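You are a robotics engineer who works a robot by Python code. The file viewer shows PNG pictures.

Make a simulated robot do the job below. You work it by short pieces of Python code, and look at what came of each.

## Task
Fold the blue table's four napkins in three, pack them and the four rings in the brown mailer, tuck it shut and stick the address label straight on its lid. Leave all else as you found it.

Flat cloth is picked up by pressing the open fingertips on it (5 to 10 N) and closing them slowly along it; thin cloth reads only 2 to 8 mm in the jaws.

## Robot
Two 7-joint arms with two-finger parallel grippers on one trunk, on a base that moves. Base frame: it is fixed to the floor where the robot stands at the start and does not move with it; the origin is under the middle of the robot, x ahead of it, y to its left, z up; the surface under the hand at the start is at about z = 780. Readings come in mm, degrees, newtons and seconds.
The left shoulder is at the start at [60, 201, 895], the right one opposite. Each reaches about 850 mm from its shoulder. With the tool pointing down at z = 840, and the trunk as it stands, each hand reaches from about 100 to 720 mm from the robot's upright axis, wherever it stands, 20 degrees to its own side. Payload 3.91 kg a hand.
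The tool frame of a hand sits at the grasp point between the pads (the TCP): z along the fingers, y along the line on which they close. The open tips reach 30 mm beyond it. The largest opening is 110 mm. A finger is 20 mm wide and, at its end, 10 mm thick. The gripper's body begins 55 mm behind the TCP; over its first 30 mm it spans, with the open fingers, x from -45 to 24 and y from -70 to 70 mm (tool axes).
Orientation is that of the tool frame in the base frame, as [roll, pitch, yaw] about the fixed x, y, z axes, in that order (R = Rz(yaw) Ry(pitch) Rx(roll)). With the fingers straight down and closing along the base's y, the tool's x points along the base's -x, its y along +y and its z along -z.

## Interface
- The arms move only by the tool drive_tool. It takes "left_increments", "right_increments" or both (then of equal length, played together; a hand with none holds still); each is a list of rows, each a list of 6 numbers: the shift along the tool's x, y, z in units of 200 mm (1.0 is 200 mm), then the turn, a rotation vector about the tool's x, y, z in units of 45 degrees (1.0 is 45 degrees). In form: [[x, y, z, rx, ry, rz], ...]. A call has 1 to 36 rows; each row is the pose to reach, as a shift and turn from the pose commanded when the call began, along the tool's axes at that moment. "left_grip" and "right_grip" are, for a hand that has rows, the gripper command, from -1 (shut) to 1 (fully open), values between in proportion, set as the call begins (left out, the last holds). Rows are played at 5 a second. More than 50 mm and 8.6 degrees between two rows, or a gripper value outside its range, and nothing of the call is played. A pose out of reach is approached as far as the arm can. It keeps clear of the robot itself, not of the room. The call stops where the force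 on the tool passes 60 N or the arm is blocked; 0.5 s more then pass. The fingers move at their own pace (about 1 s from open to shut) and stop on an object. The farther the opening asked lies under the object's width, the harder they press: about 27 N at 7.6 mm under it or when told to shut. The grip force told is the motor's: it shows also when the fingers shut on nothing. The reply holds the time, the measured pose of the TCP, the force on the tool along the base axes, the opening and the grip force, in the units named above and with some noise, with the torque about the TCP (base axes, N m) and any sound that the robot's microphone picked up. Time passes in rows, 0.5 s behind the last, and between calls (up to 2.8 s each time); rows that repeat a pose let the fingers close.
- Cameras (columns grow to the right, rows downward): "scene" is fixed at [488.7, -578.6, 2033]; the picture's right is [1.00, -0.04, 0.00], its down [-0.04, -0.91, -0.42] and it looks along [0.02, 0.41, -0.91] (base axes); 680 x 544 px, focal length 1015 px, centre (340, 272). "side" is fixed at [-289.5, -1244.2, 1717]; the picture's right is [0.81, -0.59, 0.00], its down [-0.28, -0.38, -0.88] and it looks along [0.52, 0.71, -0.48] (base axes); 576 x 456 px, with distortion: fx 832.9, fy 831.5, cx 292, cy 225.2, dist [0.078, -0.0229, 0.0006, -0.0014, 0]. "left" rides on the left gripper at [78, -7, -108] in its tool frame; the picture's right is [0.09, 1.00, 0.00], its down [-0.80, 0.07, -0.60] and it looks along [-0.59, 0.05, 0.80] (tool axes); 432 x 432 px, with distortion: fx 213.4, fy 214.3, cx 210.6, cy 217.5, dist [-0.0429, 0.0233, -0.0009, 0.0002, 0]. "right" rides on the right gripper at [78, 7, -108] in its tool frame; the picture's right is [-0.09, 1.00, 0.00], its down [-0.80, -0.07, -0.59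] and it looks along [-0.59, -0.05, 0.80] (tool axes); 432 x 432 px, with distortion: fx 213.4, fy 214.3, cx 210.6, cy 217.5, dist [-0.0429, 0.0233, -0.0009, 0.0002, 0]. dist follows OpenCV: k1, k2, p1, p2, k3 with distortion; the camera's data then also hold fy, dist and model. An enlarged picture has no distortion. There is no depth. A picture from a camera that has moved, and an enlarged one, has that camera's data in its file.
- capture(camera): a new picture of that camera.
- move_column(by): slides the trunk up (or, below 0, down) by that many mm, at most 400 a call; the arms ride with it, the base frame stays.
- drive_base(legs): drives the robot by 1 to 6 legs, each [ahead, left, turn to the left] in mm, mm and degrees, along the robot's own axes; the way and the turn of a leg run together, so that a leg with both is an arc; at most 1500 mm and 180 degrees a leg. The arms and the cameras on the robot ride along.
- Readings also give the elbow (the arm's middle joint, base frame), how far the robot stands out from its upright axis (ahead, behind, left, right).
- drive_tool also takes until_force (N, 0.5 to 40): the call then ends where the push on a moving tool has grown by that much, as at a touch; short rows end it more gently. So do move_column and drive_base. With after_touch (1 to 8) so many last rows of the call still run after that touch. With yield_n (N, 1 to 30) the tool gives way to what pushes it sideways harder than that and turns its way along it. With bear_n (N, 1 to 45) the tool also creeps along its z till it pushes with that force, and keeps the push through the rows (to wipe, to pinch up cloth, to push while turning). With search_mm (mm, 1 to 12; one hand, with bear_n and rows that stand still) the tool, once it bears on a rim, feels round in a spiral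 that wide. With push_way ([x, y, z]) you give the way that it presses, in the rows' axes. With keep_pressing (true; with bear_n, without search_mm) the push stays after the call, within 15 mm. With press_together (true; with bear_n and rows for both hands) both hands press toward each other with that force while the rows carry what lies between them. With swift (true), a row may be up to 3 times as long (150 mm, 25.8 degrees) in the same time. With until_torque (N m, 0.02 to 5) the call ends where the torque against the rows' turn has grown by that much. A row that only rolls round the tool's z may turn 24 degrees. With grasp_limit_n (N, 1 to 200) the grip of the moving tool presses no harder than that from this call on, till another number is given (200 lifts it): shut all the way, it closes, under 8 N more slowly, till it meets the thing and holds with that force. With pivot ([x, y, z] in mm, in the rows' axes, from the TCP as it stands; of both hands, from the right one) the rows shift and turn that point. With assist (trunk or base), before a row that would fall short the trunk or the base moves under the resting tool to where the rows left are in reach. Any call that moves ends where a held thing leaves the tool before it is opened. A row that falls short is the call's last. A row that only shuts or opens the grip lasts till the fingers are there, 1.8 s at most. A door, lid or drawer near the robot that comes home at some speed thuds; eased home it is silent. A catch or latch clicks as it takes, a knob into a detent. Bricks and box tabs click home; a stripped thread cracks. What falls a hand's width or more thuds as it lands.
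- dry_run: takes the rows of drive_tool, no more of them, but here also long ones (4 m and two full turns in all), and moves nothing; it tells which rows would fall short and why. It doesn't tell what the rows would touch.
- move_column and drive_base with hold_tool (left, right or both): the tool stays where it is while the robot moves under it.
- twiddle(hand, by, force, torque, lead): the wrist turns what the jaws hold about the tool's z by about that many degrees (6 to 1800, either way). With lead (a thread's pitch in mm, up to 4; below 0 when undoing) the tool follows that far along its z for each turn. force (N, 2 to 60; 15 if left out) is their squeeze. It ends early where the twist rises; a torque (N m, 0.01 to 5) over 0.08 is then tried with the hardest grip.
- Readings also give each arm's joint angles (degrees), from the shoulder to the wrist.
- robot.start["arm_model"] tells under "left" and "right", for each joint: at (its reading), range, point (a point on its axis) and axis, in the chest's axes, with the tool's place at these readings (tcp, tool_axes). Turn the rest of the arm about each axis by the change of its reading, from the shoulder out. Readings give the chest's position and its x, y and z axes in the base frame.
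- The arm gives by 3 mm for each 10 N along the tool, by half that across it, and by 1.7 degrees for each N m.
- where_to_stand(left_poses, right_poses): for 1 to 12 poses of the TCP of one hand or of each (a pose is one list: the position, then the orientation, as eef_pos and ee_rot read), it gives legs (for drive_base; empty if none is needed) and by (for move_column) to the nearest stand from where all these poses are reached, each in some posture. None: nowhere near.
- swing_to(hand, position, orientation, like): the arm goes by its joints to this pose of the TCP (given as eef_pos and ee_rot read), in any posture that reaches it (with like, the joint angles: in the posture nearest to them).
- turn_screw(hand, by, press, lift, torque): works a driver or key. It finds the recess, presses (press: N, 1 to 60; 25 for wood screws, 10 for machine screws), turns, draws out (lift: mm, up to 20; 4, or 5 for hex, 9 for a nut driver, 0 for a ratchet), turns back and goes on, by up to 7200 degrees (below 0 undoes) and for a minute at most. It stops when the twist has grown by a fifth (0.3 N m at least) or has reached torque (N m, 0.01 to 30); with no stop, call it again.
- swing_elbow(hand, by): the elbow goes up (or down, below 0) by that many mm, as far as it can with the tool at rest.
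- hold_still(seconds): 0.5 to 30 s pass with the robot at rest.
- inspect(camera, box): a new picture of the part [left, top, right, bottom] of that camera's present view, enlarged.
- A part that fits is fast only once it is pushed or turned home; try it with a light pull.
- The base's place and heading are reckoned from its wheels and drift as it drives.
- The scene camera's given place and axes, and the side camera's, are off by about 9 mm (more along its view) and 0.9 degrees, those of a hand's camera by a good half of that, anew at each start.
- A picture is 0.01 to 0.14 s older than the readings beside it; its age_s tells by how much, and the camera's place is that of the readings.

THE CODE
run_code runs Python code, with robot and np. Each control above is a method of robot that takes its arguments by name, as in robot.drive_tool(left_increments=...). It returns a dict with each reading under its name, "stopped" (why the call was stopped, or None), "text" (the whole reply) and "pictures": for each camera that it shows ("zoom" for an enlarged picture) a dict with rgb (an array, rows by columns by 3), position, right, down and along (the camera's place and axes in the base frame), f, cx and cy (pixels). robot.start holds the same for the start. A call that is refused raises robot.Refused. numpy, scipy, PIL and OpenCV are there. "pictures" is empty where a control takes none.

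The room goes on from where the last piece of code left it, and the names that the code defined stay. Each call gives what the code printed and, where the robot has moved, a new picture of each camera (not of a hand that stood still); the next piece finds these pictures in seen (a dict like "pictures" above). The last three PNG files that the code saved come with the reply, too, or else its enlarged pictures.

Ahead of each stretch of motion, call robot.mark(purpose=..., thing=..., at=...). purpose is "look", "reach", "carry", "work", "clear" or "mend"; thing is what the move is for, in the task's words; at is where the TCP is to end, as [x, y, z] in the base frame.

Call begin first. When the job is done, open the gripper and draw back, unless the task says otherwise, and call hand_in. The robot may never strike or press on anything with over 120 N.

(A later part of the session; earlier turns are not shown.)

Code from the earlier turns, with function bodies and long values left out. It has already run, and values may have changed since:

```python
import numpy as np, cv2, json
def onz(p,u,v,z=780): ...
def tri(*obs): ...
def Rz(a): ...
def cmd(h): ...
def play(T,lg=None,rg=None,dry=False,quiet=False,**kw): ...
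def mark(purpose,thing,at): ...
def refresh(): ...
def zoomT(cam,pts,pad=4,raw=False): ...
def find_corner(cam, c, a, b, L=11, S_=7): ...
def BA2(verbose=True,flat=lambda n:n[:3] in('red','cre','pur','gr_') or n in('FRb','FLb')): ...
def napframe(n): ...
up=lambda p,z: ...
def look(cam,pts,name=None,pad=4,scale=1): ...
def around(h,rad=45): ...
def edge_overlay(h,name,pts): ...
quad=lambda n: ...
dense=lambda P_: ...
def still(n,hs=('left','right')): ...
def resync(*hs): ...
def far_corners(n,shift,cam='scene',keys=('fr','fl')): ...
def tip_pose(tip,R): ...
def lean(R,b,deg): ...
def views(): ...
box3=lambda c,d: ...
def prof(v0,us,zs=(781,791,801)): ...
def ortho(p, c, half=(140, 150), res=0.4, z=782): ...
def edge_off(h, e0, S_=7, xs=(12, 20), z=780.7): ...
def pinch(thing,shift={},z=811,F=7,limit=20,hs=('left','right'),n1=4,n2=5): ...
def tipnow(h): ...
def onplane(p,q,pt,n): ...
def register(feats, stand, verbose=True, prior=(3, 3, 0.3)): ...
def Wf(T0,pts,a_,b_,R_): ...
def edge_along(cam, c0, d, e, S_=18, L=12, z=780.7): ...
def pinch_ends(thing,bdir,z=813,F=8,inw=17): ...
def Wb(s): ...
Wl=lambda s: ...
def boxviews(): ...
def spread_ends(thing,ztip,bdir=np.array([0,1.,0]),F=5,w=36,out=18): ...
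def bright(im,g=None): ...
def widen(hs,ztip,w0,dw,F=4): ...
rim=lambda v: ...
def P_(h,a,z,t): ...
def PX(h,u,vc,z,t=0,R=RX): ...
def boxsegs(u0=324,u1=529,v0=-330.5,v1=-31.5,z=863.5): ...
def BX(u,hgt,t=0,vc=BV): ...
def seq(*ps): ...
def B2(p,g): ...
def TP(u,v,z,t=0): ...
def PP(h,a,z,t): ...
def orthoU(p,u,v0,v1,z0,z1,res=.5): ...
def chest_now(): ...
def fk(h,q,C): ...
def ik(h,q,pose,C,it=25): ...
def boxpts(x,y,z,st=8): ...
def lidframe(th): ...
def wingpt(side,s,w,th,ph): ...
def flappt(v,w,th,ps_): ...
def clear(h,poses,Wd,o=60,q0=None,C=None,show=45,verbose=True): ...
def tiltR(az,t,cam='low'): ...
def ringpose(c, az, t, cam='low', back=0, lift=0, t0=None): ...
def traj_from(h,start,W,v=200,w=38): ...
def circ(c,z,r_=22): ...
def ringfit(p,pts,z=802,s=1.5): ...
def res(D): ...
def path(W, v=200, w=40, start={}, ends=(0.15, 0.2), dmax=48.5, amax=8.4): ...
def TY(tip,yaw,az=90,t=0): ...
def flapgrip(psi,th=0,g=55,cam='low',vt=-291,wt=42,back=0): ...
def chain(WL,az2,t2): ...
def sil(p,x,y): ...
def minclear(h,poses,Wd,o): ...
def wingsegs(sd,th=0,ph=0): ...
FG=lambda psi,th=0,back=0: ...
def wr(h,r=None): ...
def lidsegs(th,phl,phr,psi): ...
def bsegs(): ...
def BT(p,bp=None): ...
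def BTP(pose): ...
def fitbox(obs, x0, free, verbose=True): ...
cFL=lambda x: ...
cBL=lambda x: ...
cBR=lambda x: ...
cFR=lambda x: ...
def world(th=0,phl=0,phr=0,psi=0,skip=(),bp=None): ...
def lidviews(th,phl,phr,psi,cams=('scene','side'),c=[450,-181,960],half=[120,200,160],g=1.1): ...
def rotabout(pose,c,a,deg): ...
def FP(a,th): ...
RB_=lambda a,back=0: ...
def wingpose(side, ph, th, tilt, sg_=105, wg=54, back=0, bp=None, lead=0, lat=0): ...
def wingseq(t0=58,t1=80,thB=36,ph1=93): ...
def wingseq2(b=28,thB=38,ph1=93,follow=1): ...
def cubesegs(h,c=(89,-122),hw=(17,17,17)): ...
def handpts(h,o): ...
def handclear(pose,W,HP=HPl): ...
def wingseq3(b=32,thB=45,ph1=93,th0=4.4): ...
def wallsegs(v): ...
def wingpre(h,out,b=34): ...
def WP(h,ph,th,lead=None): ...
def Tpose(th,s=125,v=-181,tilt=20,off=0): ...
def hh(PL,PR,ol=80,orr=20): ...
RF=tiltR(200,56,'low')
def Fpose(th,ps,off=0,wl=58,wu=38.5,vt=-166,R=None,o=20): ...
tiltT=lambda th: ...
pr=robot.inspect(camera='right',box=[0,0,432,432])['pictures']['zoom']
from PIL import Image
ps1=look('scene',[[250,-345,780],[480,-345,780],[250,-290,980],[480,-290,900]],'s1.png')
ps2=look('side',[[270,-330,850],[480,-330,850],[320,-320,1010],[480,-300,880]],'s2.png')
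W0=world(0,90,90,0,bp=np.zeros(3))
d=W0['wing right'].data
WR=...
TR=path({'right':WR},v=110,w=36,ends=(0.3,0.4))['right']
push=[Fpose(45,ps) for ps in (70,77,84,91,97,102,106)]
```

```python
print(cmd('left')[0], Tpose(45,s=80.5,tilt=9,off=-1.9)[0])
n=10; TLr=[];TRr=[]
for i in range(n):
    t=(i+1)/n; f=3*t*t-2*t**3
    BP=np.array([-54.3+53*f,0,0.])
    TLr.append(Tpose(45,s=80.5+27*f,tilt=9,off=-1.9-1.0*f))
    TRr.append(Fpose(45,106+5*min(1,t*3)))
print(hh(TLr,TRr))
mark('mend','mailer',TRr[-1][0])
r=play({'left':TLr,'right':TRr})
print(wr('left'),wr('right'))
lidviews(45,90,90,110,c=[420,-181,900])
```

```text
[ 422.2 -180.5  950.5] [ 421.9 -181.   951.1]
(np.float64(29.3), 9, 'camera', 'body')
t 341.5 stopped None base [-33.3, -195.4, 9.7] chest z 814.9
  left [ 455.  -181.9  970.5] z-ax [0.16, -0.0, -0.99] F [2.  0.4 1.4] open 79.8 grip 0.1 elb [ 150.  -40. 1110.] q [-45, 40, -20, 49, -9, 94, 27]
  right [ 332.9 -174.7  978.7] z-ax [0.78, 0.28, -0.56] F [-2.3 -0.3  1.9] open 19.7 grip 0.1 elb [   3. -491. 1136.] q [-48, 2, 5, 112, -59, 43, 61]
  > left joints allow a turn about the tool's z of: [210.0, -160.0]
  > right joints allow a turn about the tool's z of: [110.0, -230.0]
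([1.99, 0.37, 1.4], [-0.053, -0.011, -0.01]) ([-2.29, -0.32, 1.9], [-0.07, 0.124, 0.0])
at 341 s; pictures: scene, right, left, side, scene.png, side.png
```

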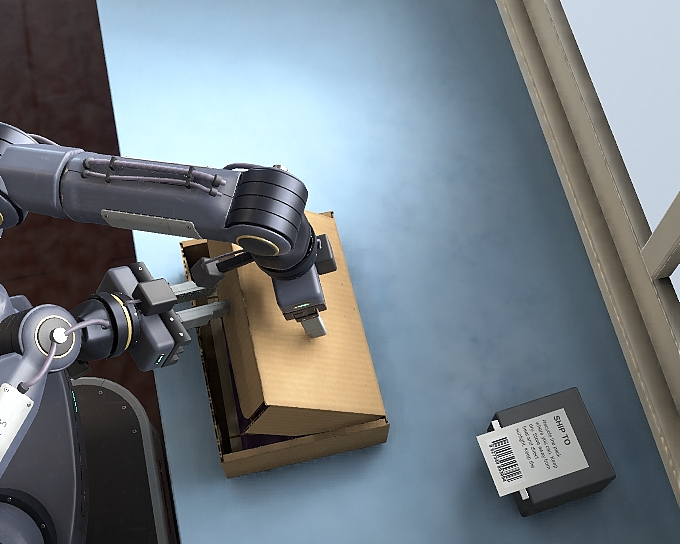

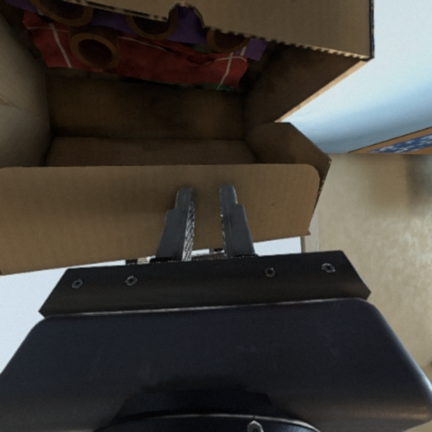

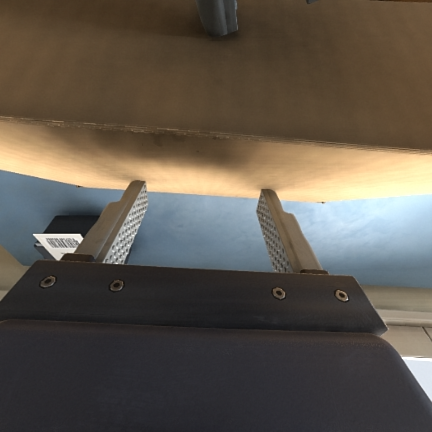

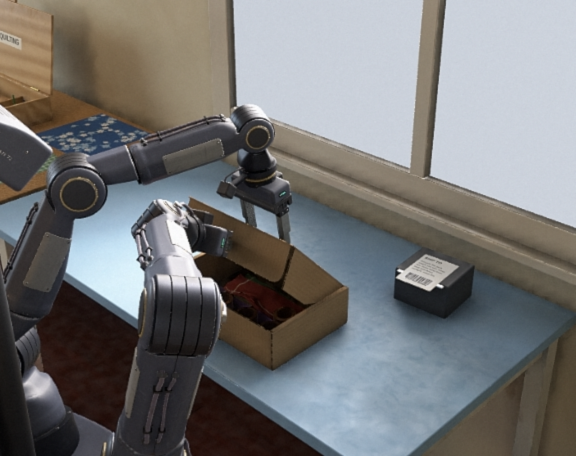

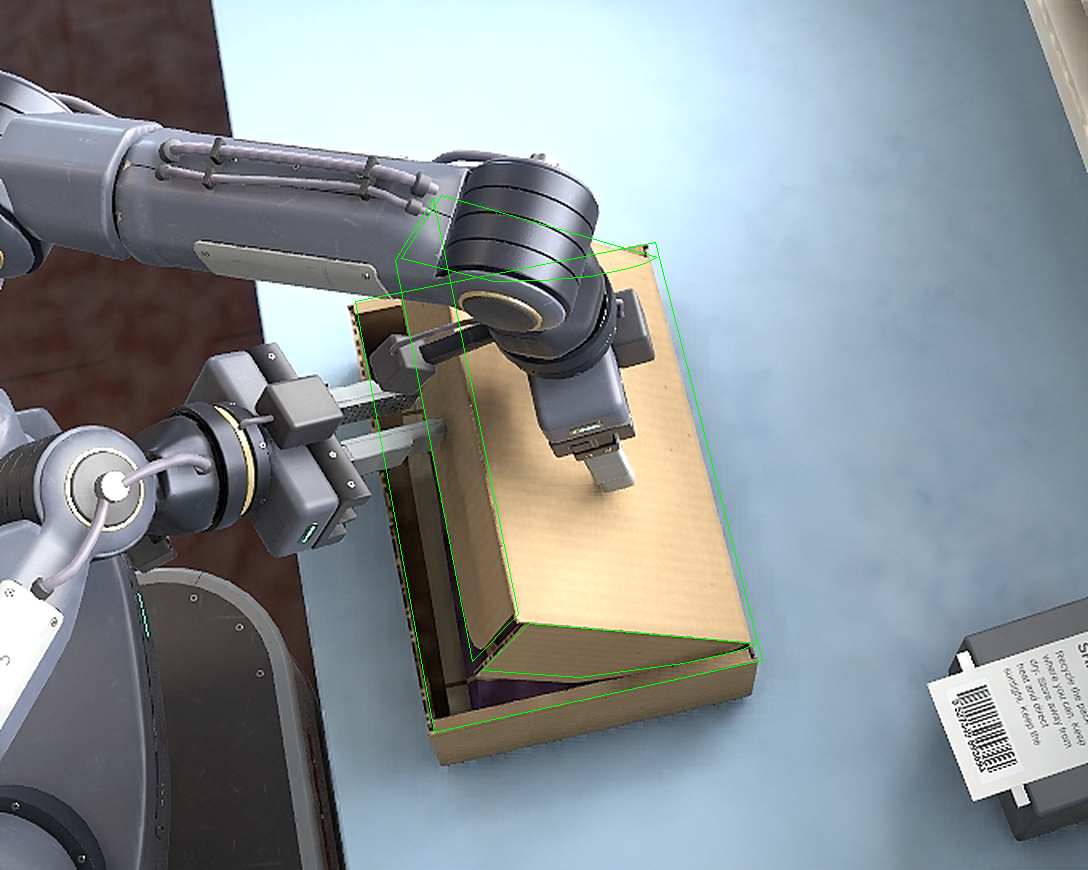

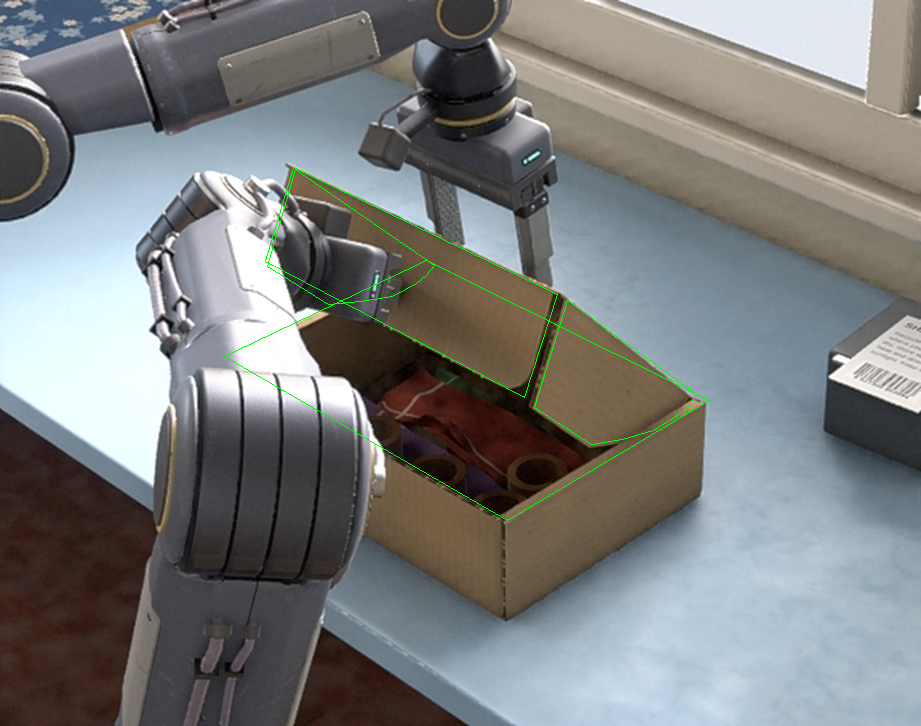

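```python
BP=np.array([-5,-0.5,0.])
def cornerT():
    p,R=cmd('left'); return p+R@np.array([10,0,30.])
c=cornerT(); H,es,en=lidframe(44.3); d=c-BT(H); print('s',d@es,'off',-d@en-1.4)
sT=float(d@es); offT=float(-d@en-1.4)
print(cmd('right')[0],[ (ps,Fpose(44.3,ps)[0].round(1)) for ps in (108,110,112,114)])
ths=[45.5,47.5,50,52.5,55,57.5,60]
TLr=[Tpose(t,s=sT,tilt=9,off=offT) for t in ths]
TRr=[Fpose(t,ps) for t,ps in zip(ths,np.linspace(112,110,len(ths)))]
print(hh(TLr,TRr)); print(np.round([x[0] for x in TRr],1))
mark('work','mailer lid',TLr[-1][0])
r=play({'left':TLr,'right':TRr},until_force=13)
print(wr('left'),wr('right'))
lidviews(60,90,90,110,c=[420,-181,900])
```

```text
s 104.88951518115107 off -1.5651525295759496
[ 334.  -174.5  978.1] [(108, array([ 329.8, -174.5,  981. ])), (110, array([ 331. , -174.5,  980.3])), (112, array([ 332.2, -174.5,  979.7])), (114, array([ 333.4, -174.5,  979.2]))]
(np.float64(31.1), 0, 'camera', 'body')
[[ 330.  -174.5  976.4]
 [ 326.2 -174.5  970.9]
 [ 321.9 -174.5  963.9]
 [ 317.8 -174.5  956.6]
 [ 314.  -174.5  949.1]
 [ 310.6 -174.5  941.5]
 [ 307.5 -174.5  933.8]]
t 344.0 stopped None base [-33.3, -195.4, 9.7] chest z 814.9
  left [ 437.2 -182.3  947.7] z-ax [0.16, -0.0, -0.99] F [ 1.3 -0.5  1.8] open 79.8 grip 0.0 elb [ 133.  -29. 1120.] q [-47, 37, -20, 59, -10, 88, 29]
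  right [ 306.4 -174.9  933.8] z-ax [0.78, 0.28, -0.56] F [-1.6  0.5  1.9] open 19.6 grip 0.1 elb [  -1. -494. 1135.] q [-50, 2, 6, 122, -68, 41, 74]
  > left joints allow a turn about the tool's z of: [220.0, -160.0]
  > right joints allow a turn about the tool's z of: [90.0, -240.0]
([1.33, -0.53, 1.8], [0.031, 0.005, 0.0]) ([-1.64, 0.48, 1.9], [-0.057, 0.081, -0.02])
at 344 s; pictures: scene, right, left, side, scene.png, side.png
```

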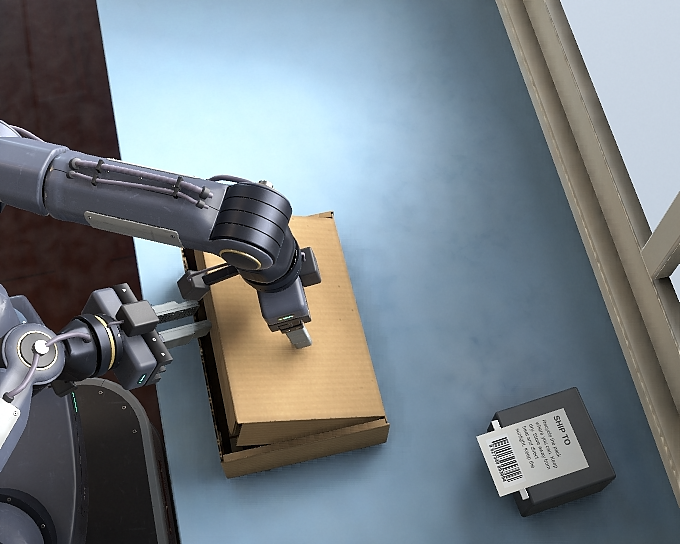

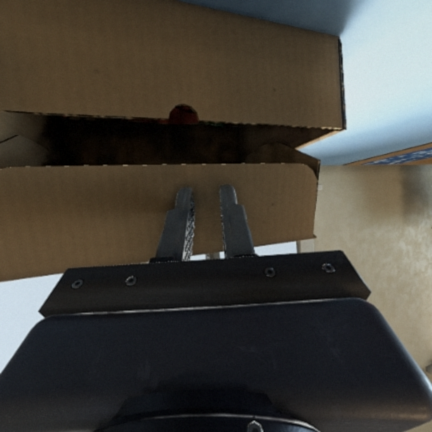

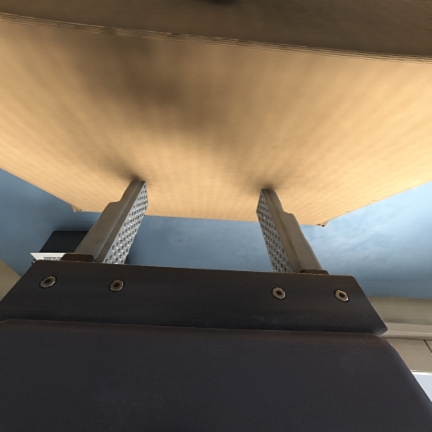

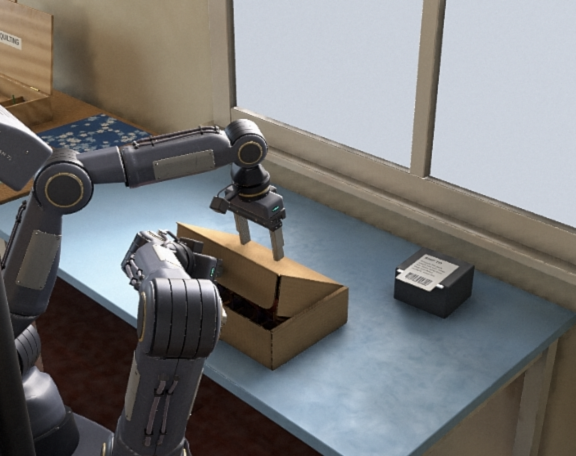

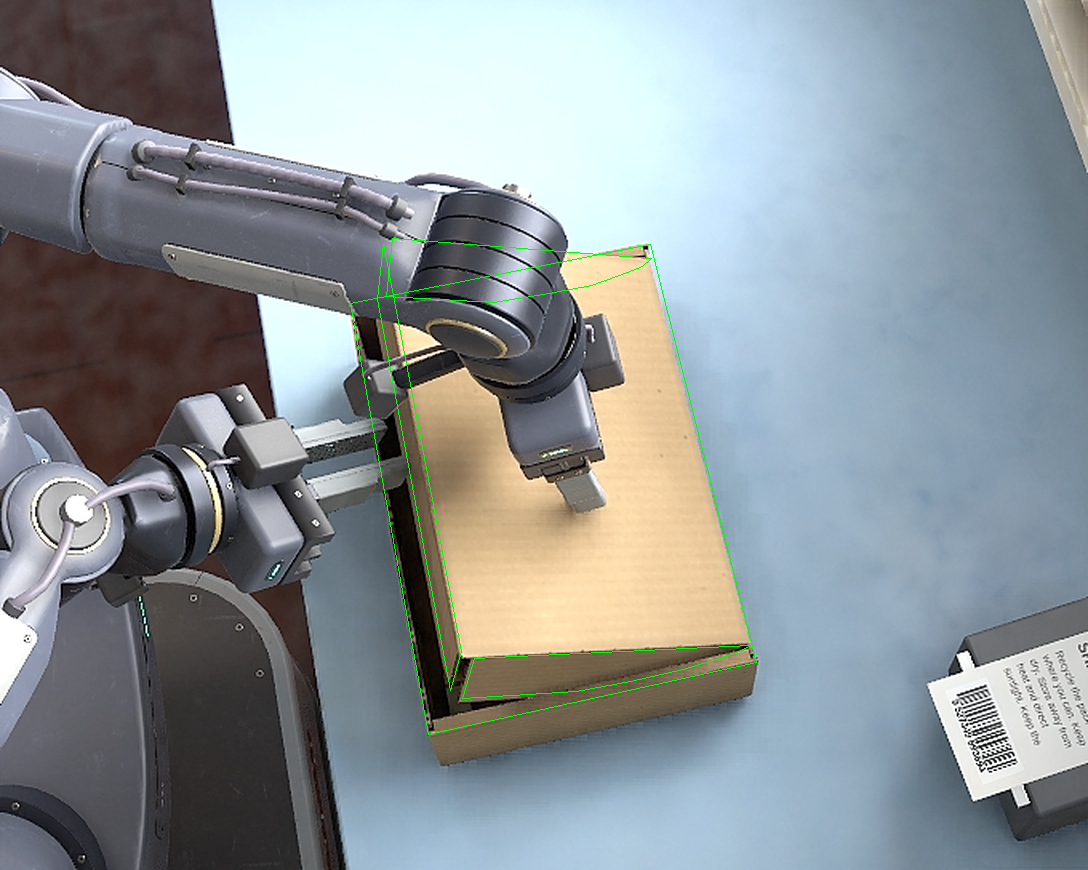

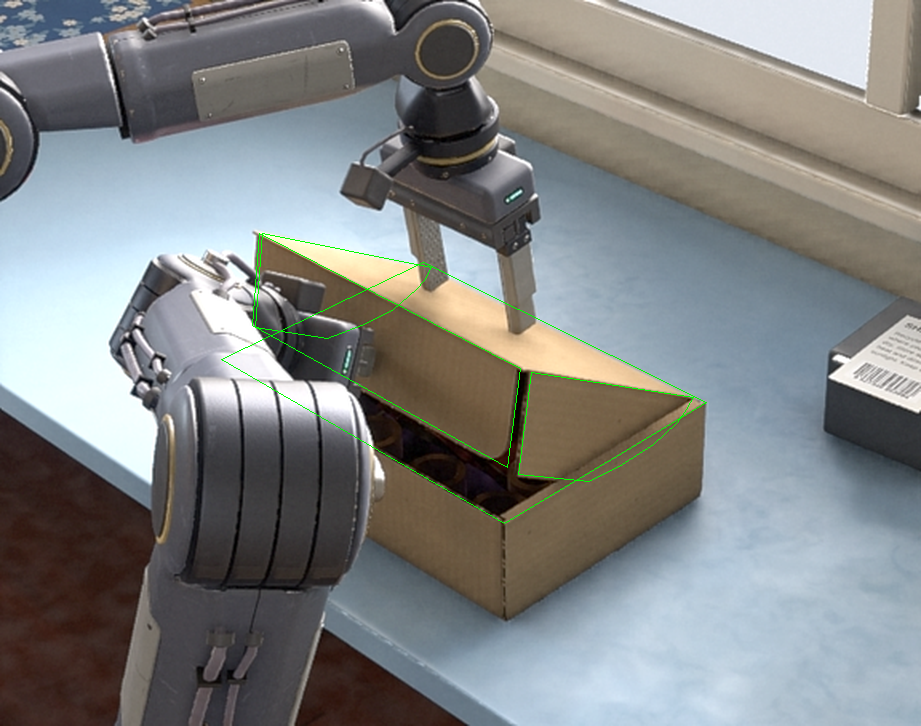

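```python
for z in (815,825,835):
    print(z,[ (onz(ps2,*q,z)+np.array([54.3,0,0])).round(0).tolist() for q in [(175,315),(124,315),(226,315),(175,285),(105,378),(3,312)]])
p=look('side',[[320,-330,850],[480,-330,850],[320,-120,880],[400,-300,900]],None)
Image.fromarray(np.clip((p['rgb']/255.)**0.5*255,0,255).astype(np.uint8)).resize((1152,912),Image.BICUBIC).save('s2.png')
ps3=p
p=robot.inspect(camera='right',box=[0,60,330,260])['pictures']['zoom']
Image.fromarray(np.clip((p['rgb']/255.)**0.45*255,0,255).astype(np.uint8)).resize((1000,1000),Image.BICUBIC).save('r1.png')
print({k:(v.data.min(0),v.data.max(0)) for k,v in world(0,90,90,0,bp=np.zeros(3)).items() if k[0]=='R'})
```

```text
815 [[432.0, -256.0, 815.0], [417.0, -241.0, 815.0], [447.0, -272.0, 815.0], [447.0, -241.0, 815.0], [381.0, -267.0, 815.0], [383.0, -202.0, 815.0]]
825 [[422.0, -266.0, 825.0], [407.0, -251.0, 825.0], [437.0, -282.0, 825.0], [437.0, -251.0, 825.0], [371.0, -277.0, 825.0], [374.0, -213.0, 825.0]]
835 [[412.0, -277.0, 835.0], [398.0, -262.0, 835.0], [427.0, -292.0, 835.0], [427.0, -261.0, 835.0], [362.0, -288.0, 835.0], [364.0, -224.0, 835.0]]
{'R1': (array([ 377.2, -143.9,  793. ]), array([ 421. , -100.1,  814. ])), 'R2': (array([ 377.2, -211.9,  793. ]), array([ 421. , -168.1,  814. ])), 'R3': (array([ 446.2, -249.9,  791. ]), array([ 490. , -206.1,  812. ])), 'R4': (array([ 377.2, -279.9,  793. ]), array([ 421. , -236.1,  814. ]))}
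at 344 s; pictures: s2.png, r1.png
```

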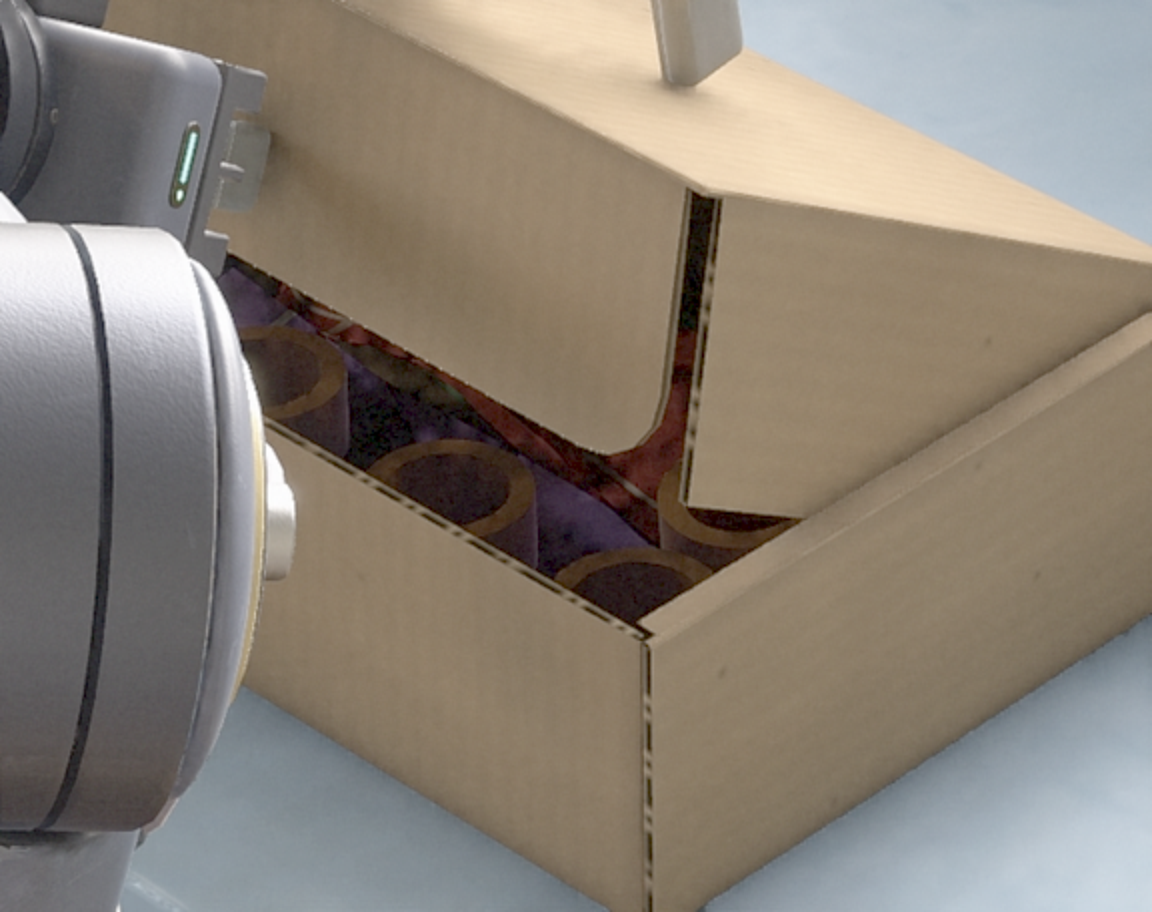

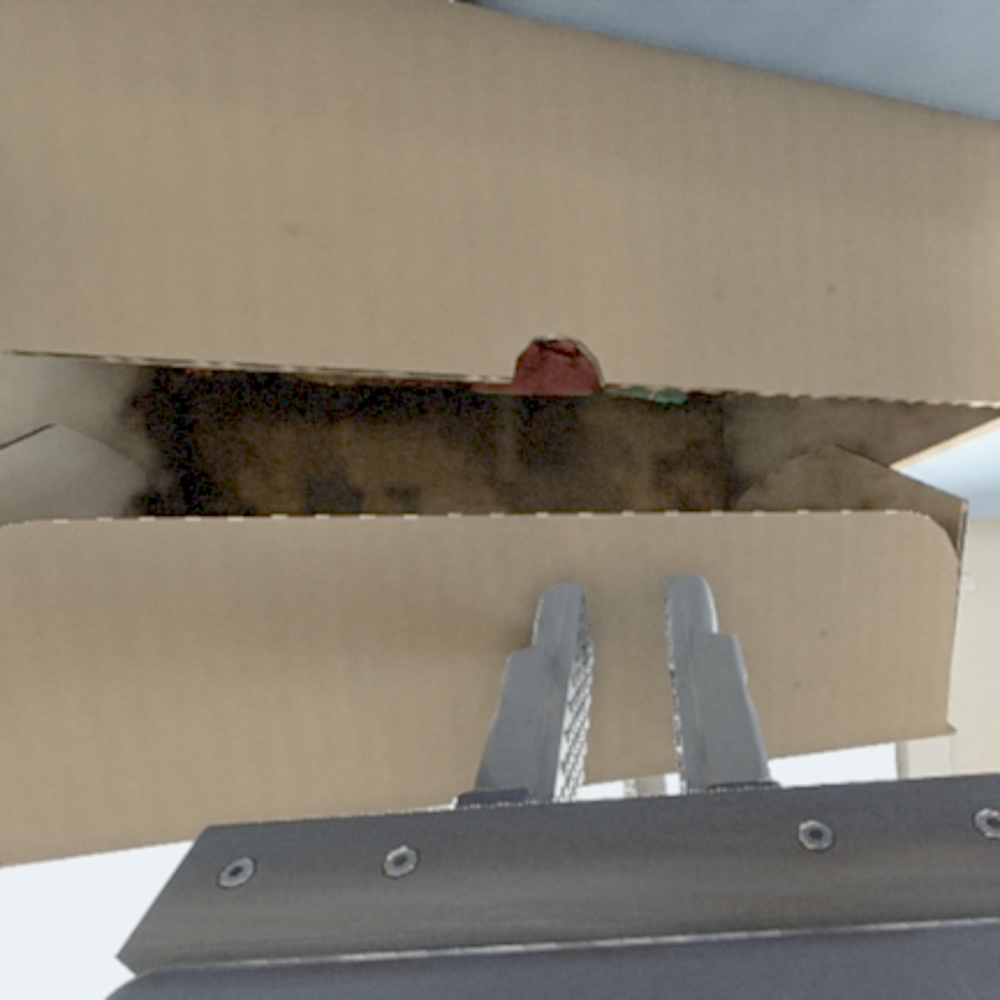

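```python
ths=[61.5,63.5,65.5,67.5,69.5,71.2,72.5]
tl=np.linspace(9,6,len(ths))
TLr=[Tpose(t,s=sT,tilt=a,off=offT) for t,a in zip(ths,tl)]
TRr=[Fpose(t,ps,wu=w) for t,ps,w in zip(ths,np.linspace(110,109.5,len(ths)),np.linspace(38.5,37,len(ths)))]
print(hh(TLr,TRr)); clear('right',TRr,world(72.5,90,90,109.5,skip=('flap','lid')),o=20)
mark('work','mailer front flap',TLr[-1][0])
r=play({'left':TLr,'right':TRr},until_force=10)
print(wr('left'),wr('right'))
lidviews(72,90,90,109,c=[420,-181,880])
```

```text
(np.float64(52.8), 0, 'camera', 'body')
right 7 rows ikerr 0.2 q end [-50, 4, 6, 128, -78, 38, 87] qmin [-50, 2, 6, 122, -78, 38, 75] qmax [-49, 4, 6, 128, -69, 40, 87] elbow [   7. -485. 1138.] 
     [('finger', 'box', 6, 6)]
t 346.1 stopped None base [-33.3, -195.4, 9.7] chest z 814.9
  left [ 430.5 -182.   927.2] z-ax [0.11, 0.0, -0.99] F [3.3 1.  4.2] open 79.7 grip 0.0 elb [ 135.  -29. 1119.] q [-46, 37, -20, 62, -9, 87, 30]
  right [ 297.3 -174.7  893.6] z-ax [0.78, 0.28, -0.56] F [-1.9 -0.7 -0.4] open 19.7 grip 0.1 elb [   8. -485. 1138.] q [-50, 4, 6, 128, -78, 39, 87]
  > left joints allow a turn about the tool's z of: [220.0, -170.0]
  > right joints allow a turn about the tool's z of: [80.0, -260.0]
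([3.31, 0.96, 4.2], [-0.137, -0.028, 0.03]) ([-1.94, -0.68, -0.4], [-0.047, 0.201, -0.01])
at 346 s; pictures: scene, right, left, side, scene.png, side.png
```

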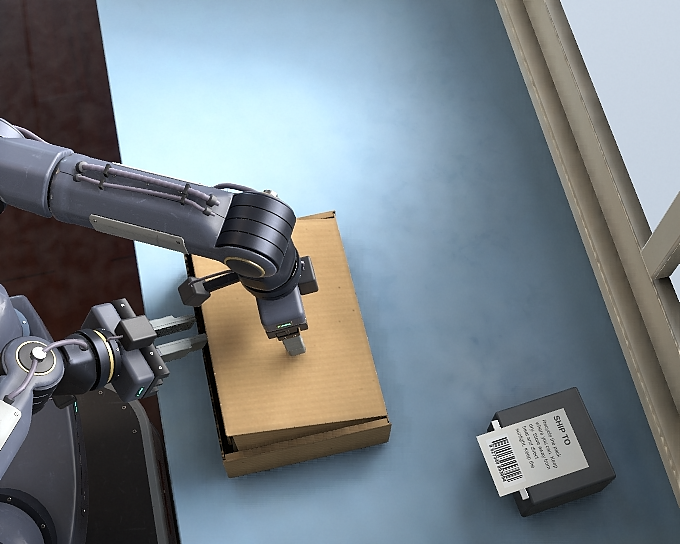

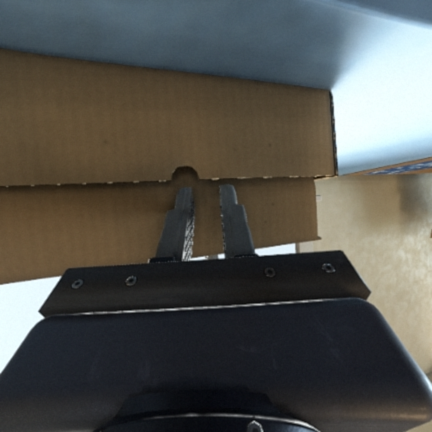

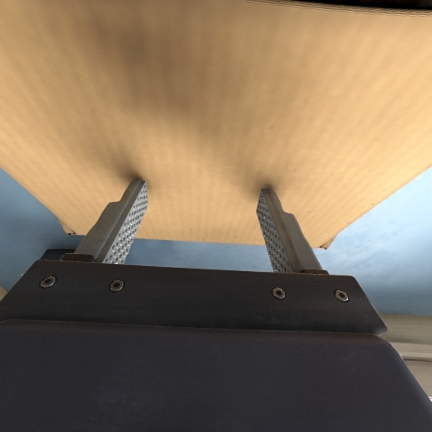

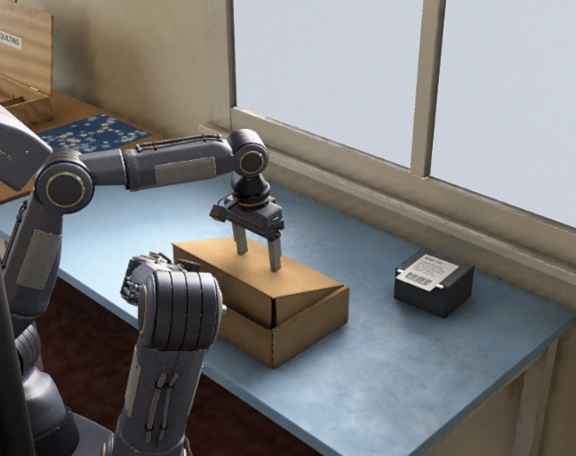

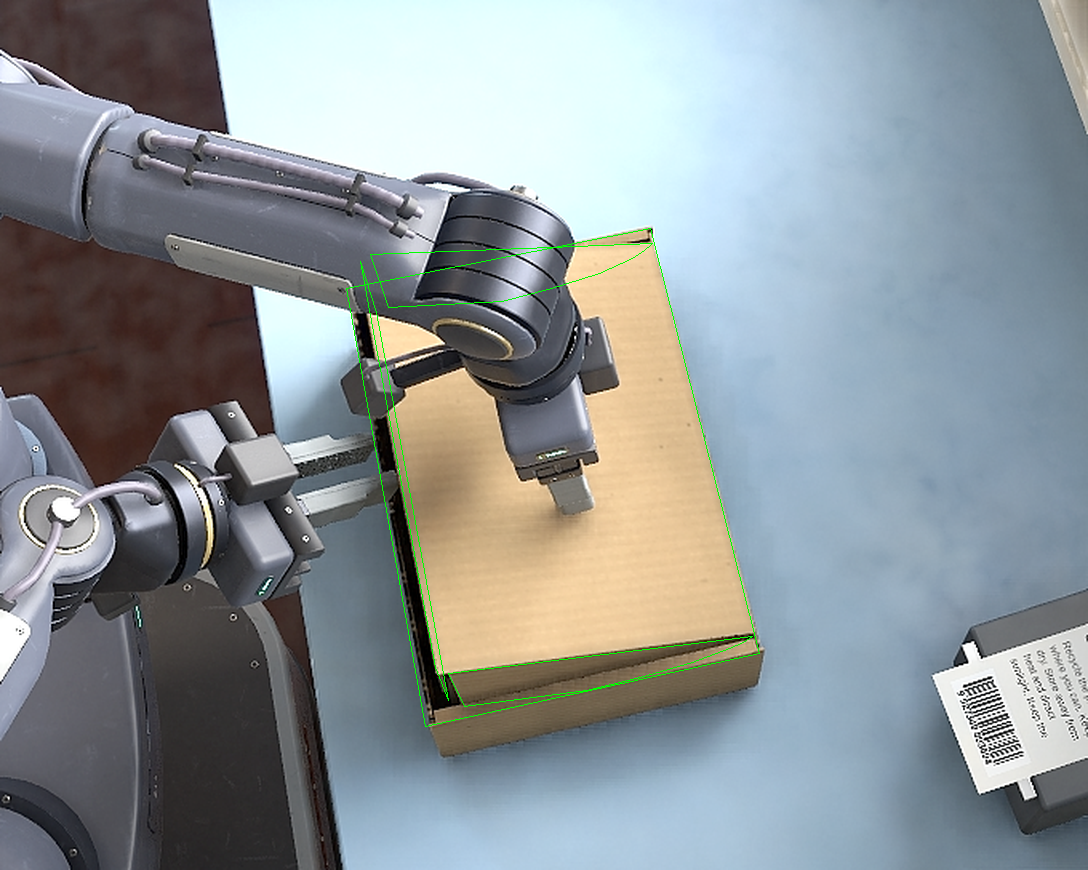

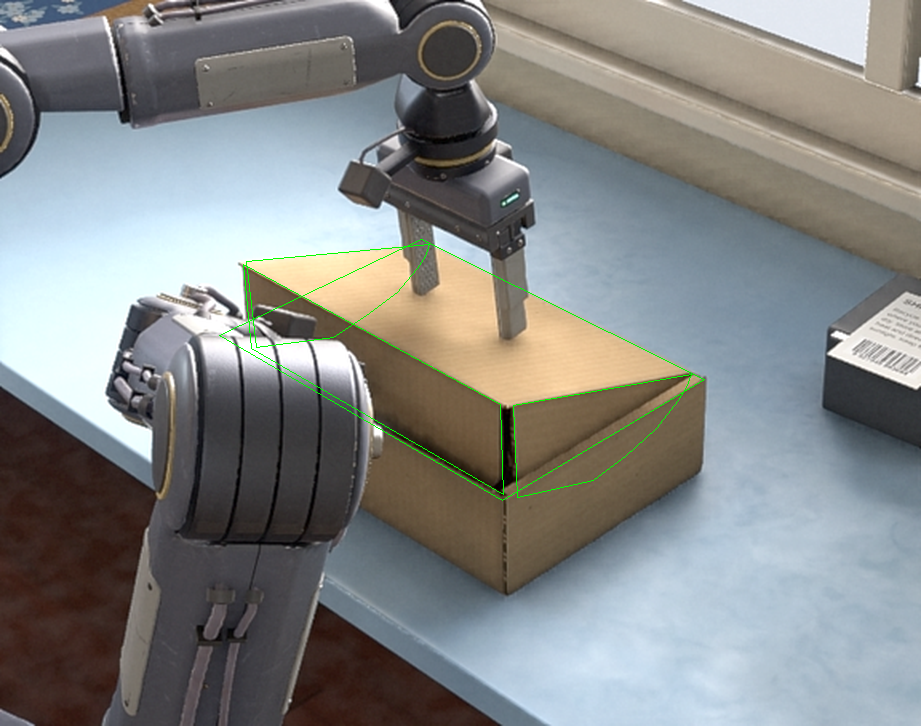

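```python
BP=np.array([-3.8,0,0.])
c=cornerT(); H,es,en=lidframe(72.3); d=c-BT(H); sT=float(d@es); offT=float(-d@en-1.4); print(sT,offT)
offT=-1.4
ths=[73,74.2,76,78.3,80.6,83,85.3,87.3,88.8,90,91,91.8]
TLr=[Tpose(t,s=sT,tilt=a,off=offT) for t,a in zip(ths,np.linspace(6,4,len(ths)))]
p0,R0=cmd('right')
bk=[3,7,11.5,16,20,23,25,26,26,26,26,26]
TRr=[(p0+np.array([-b,-0.25*b,0]),R0) for b in bk]
print(hh(TLr,TRr))
mark('work','mailer lid',TLr[-1][0])
r=play({'left':TLr,'right':TRr},until_force=16)
print(r['text'][-400:] if 'sound' in r['text'] or 'heard' in r['text'] else '')
print(wr('left'),wr('right'))
lidviews(90,90,90,90,c=[420,-181,860])
```

```text
106.03149344592367 -2.2961239311300092
(np.float64(70.5), 11, 'camera', 'body')
t 348.9 stopped None base [-33.3, -195.4, 9.7] chest z 814.9
  left [ 425.6 -181.9  892.5] z-ax [0.07, -0.0, -1.0] F [0.8 1.1 4.3] open 79.5 grip 0.1 elb [ 140.  -27. 1117.] q [-45, 37, -20, 68, -8, 83, 30]
  right [ 272.1 -181.2  894.7] z-ax [0.78, 0.28, -0.56] F [1.4 0.1 0.2] open 19.7 grip 0.1 elb [  -6. -501. 1133.] q [-52, 0, 9, 131, -75, 41, 87]
  > left joints allow a turn about the tool's z of: [220.0, -170.0]
  > right joints allow a turn about the tool's z of: [80.0, -260.0]

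([0.79, 1.08, 4.3], [-0.041, 0.058, -0.01]) ([1.43, 0.06, 0.2], [-0.028, 0.137, 0.06])
at 349 s; pictures: scene, right, left, side, scene.png, side.png
```

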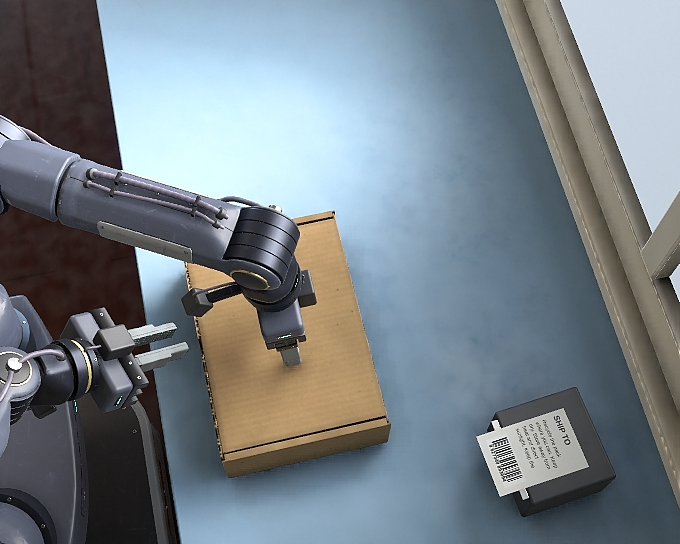

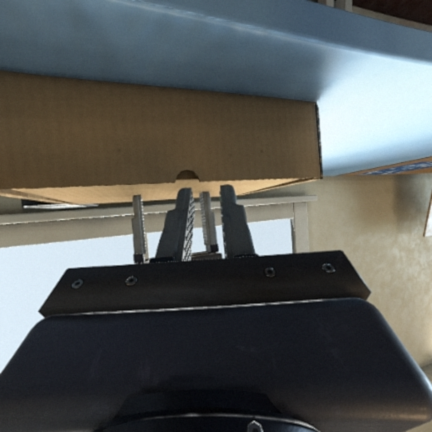

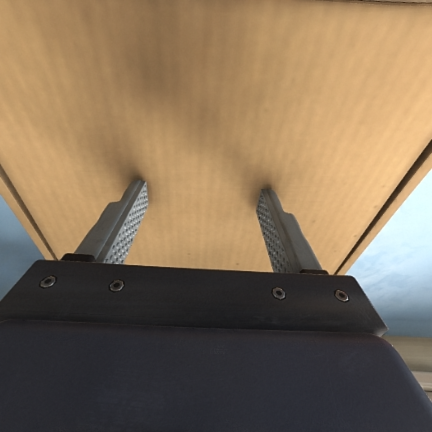

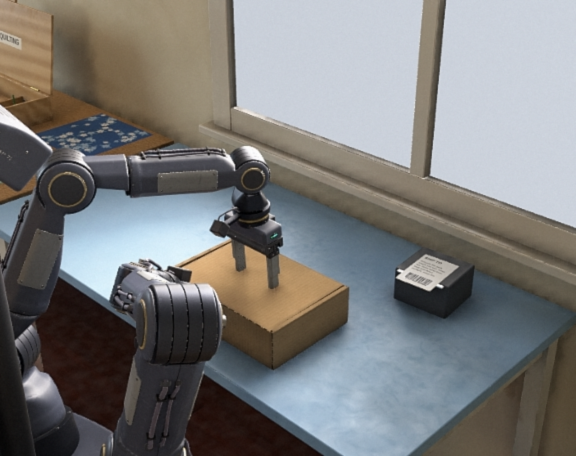

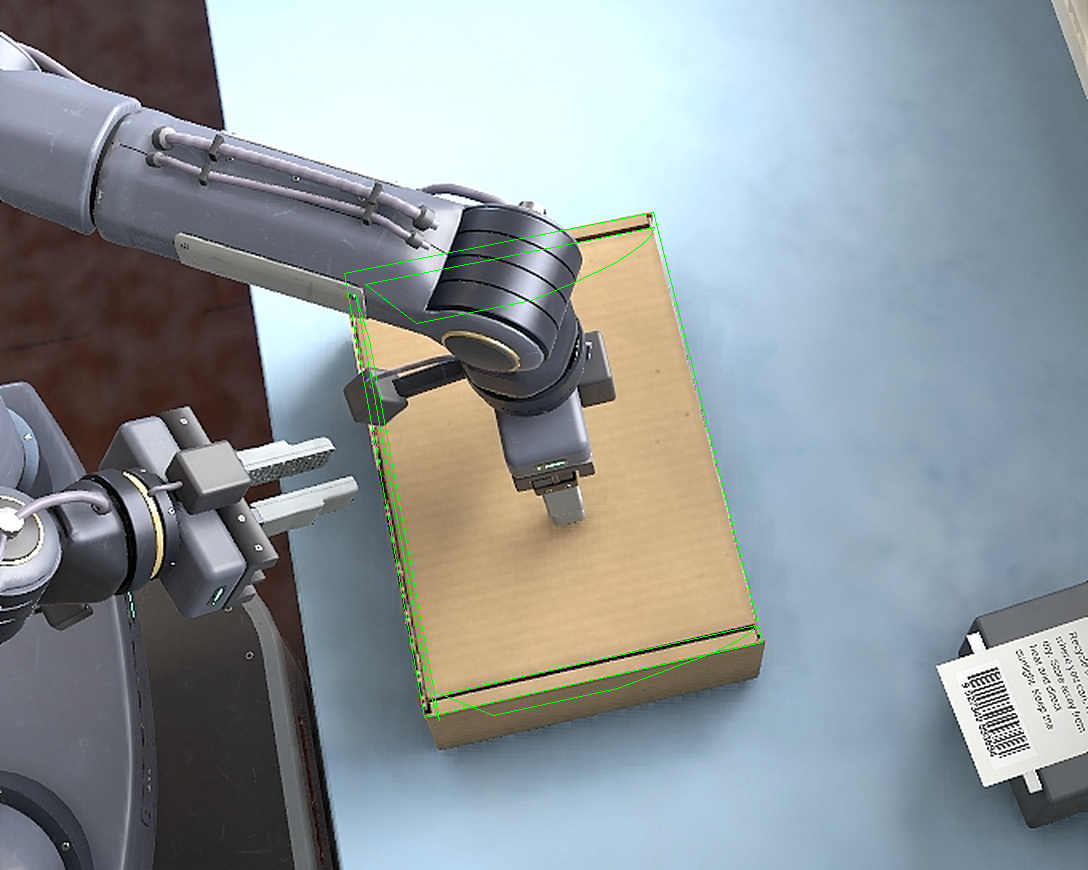

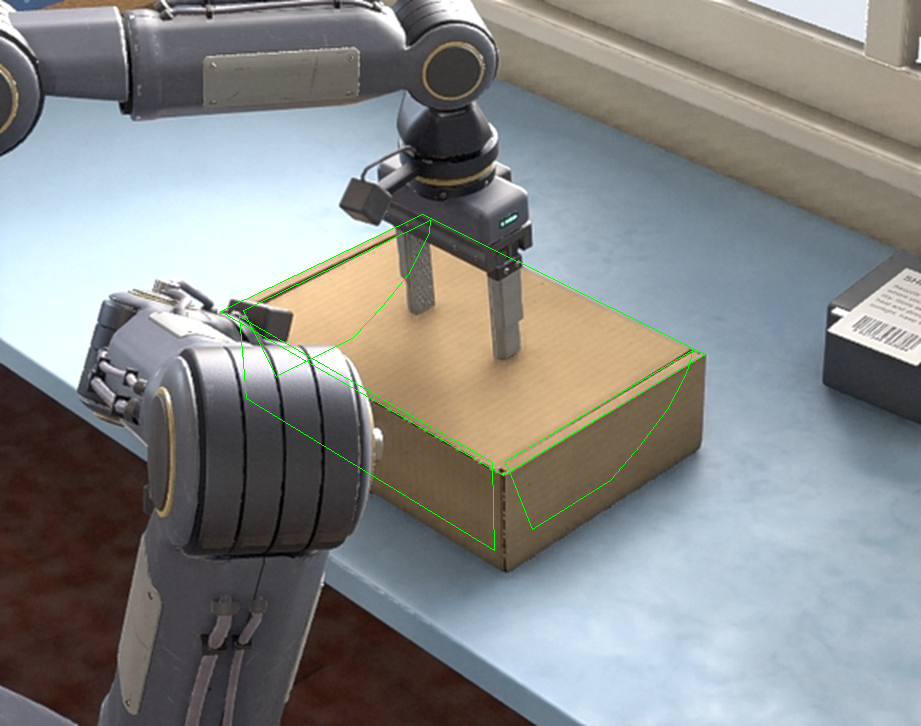

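```python
print(r['text']); print([k for k in r.keys()])
p=look('side',[[315,-335,850],[380,-335,870],[315,-270,870],[330,-335,840]],'s2.png',scale=1.6)
p=look('scene',[[315,-340,850],[380,-340,870],[315,-280,870]],'s1.png',scale=1.4)
```

```text
time_s: 348.9
left_eef_pos: [451.9, -108.4, 892.5]
left_ee_rot: [-180.0, 4.0, -170.4]
left_contact_force: [0.6, 1.2, 4.3]
left_torque: [-0.05, 0.05, -0.01]
left_opening: 79.5
left_finger_force: 0.1
left_joint angles: [-45.3, 37.4, -19.6, 67.7, -7.8, 82.8, 29.7]
left_elbow: [144.0, -4.0, 1117.0]
right_eef_pos: [300.5, -133.5, 894.7]
right_ee_rot: [-179.9, 56.0, -150.3]
right_contact_force: [1.4, 0.3, 0.2]
right_torque: [-0.05, 0.13, 0.06]
right_opening: 19.7
right_finger_force: 0.1
right_joint angles: [-51.6, 0.2, 8.6, 131.0, -75.2, 41.4, 87.4]
right_elbow: [80.0, -495.0, 1133.0]
left joints allow a turn about the tool's z of: [220.0, -170.0]
right joints allow a turn about the tool's z of: [80.0, -260.0]
trunk travel left (down, up): [-260.0, 330.0]
robot x, y, heading: [-33.3, -195.4, 9.7]
stands out: [530.0, 290.0, 300.0, 390.0]
chest position: [-31.2, -192.5, 814.9]
chest axes: [[0.9864, 0.1644, -0.0011], [-0.1644, 0.9864, 0.0003], [0.0012, -0.0001, 1.0]]
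['stopped', 'text', 'time_s', 'left_eef_pos', 'left_ee_rot', 'left_contact_force', 'left_torque', 'left_opening', 'left_finger_force', 'left_joint angles', 'left_elbow', 'right_eef_pos', 'right_ee_rot', 'right_contact_force', 'right_torque', 'right_opening', 'right_finger_force', 'right_joint angles', 'right_elbow', "left joints allow a turn about the tool's z of", "right joints allow a turn about the tool's z of", 'trunk travel left (down, up)', 'robot x, y, heading', 'stands out', 'chest position', 'chest axes', 'pictures']
at 349 s; pictures: s2.png, s1.png
```

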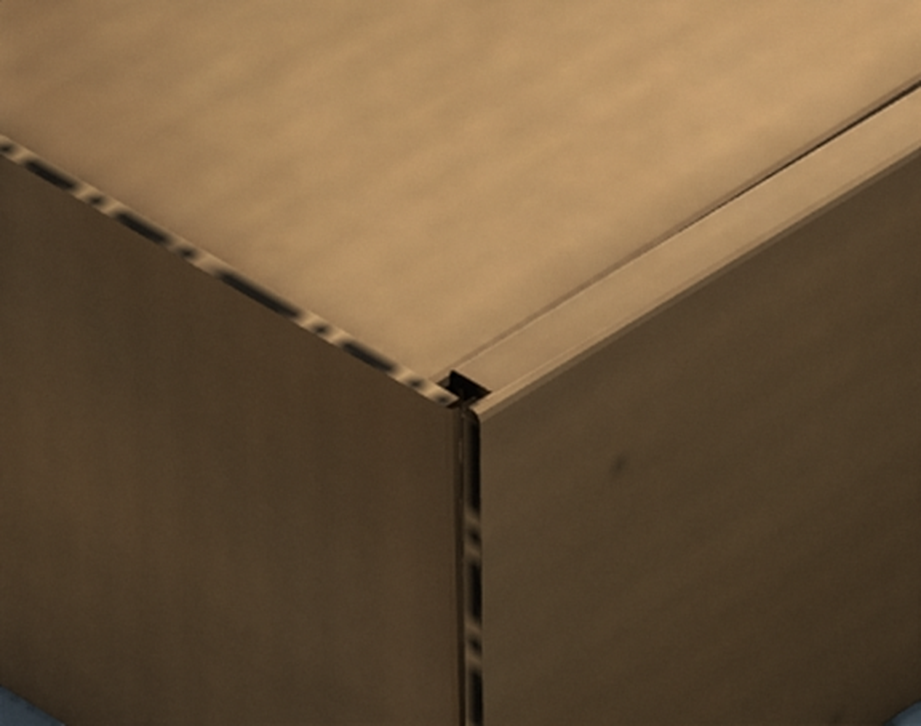

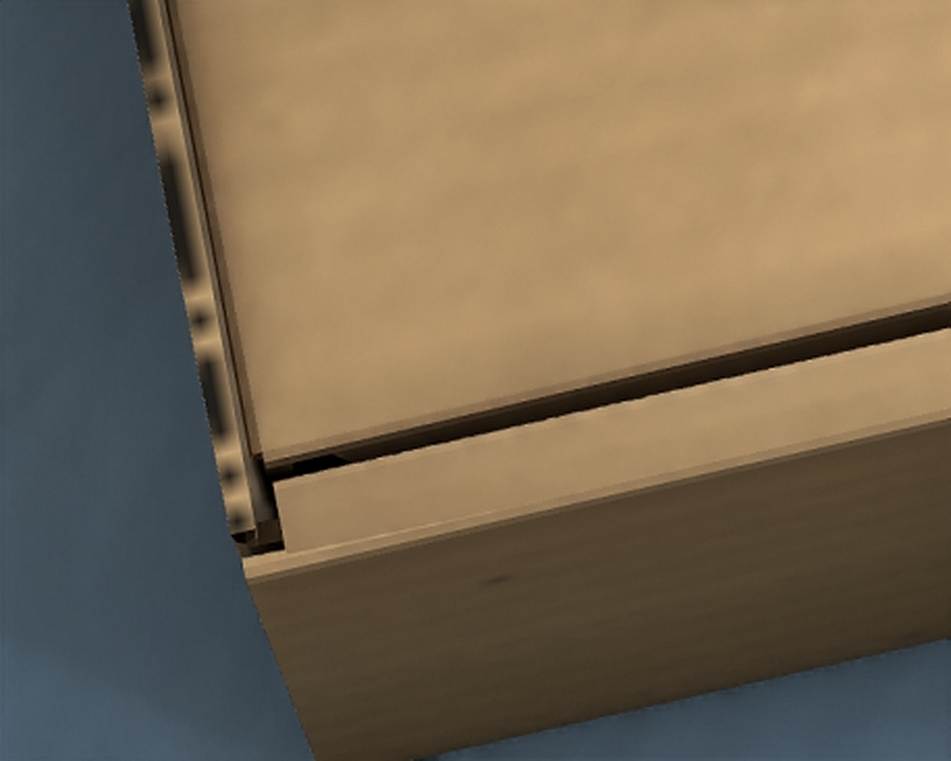

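```python
pa=look('scene',[[615,-345,854],[780,-320,854],[625,-465,790],[780,-460,790]],'s1.png',scale=1.6)
pb=look('side',[[615,-345,854],[780,-330,854],[625,-465,780],[780,-460,790],[660,-340,780]],'s2.png',scale=1.8)
pc=look('side',[[615,-355,854],[680,-350,860],[625,-455,840],[680,-455,850]],'s3.png',scale=1.8)
```

```text
at 349 s; pictures: s1.png, s2.png, s3.png
```

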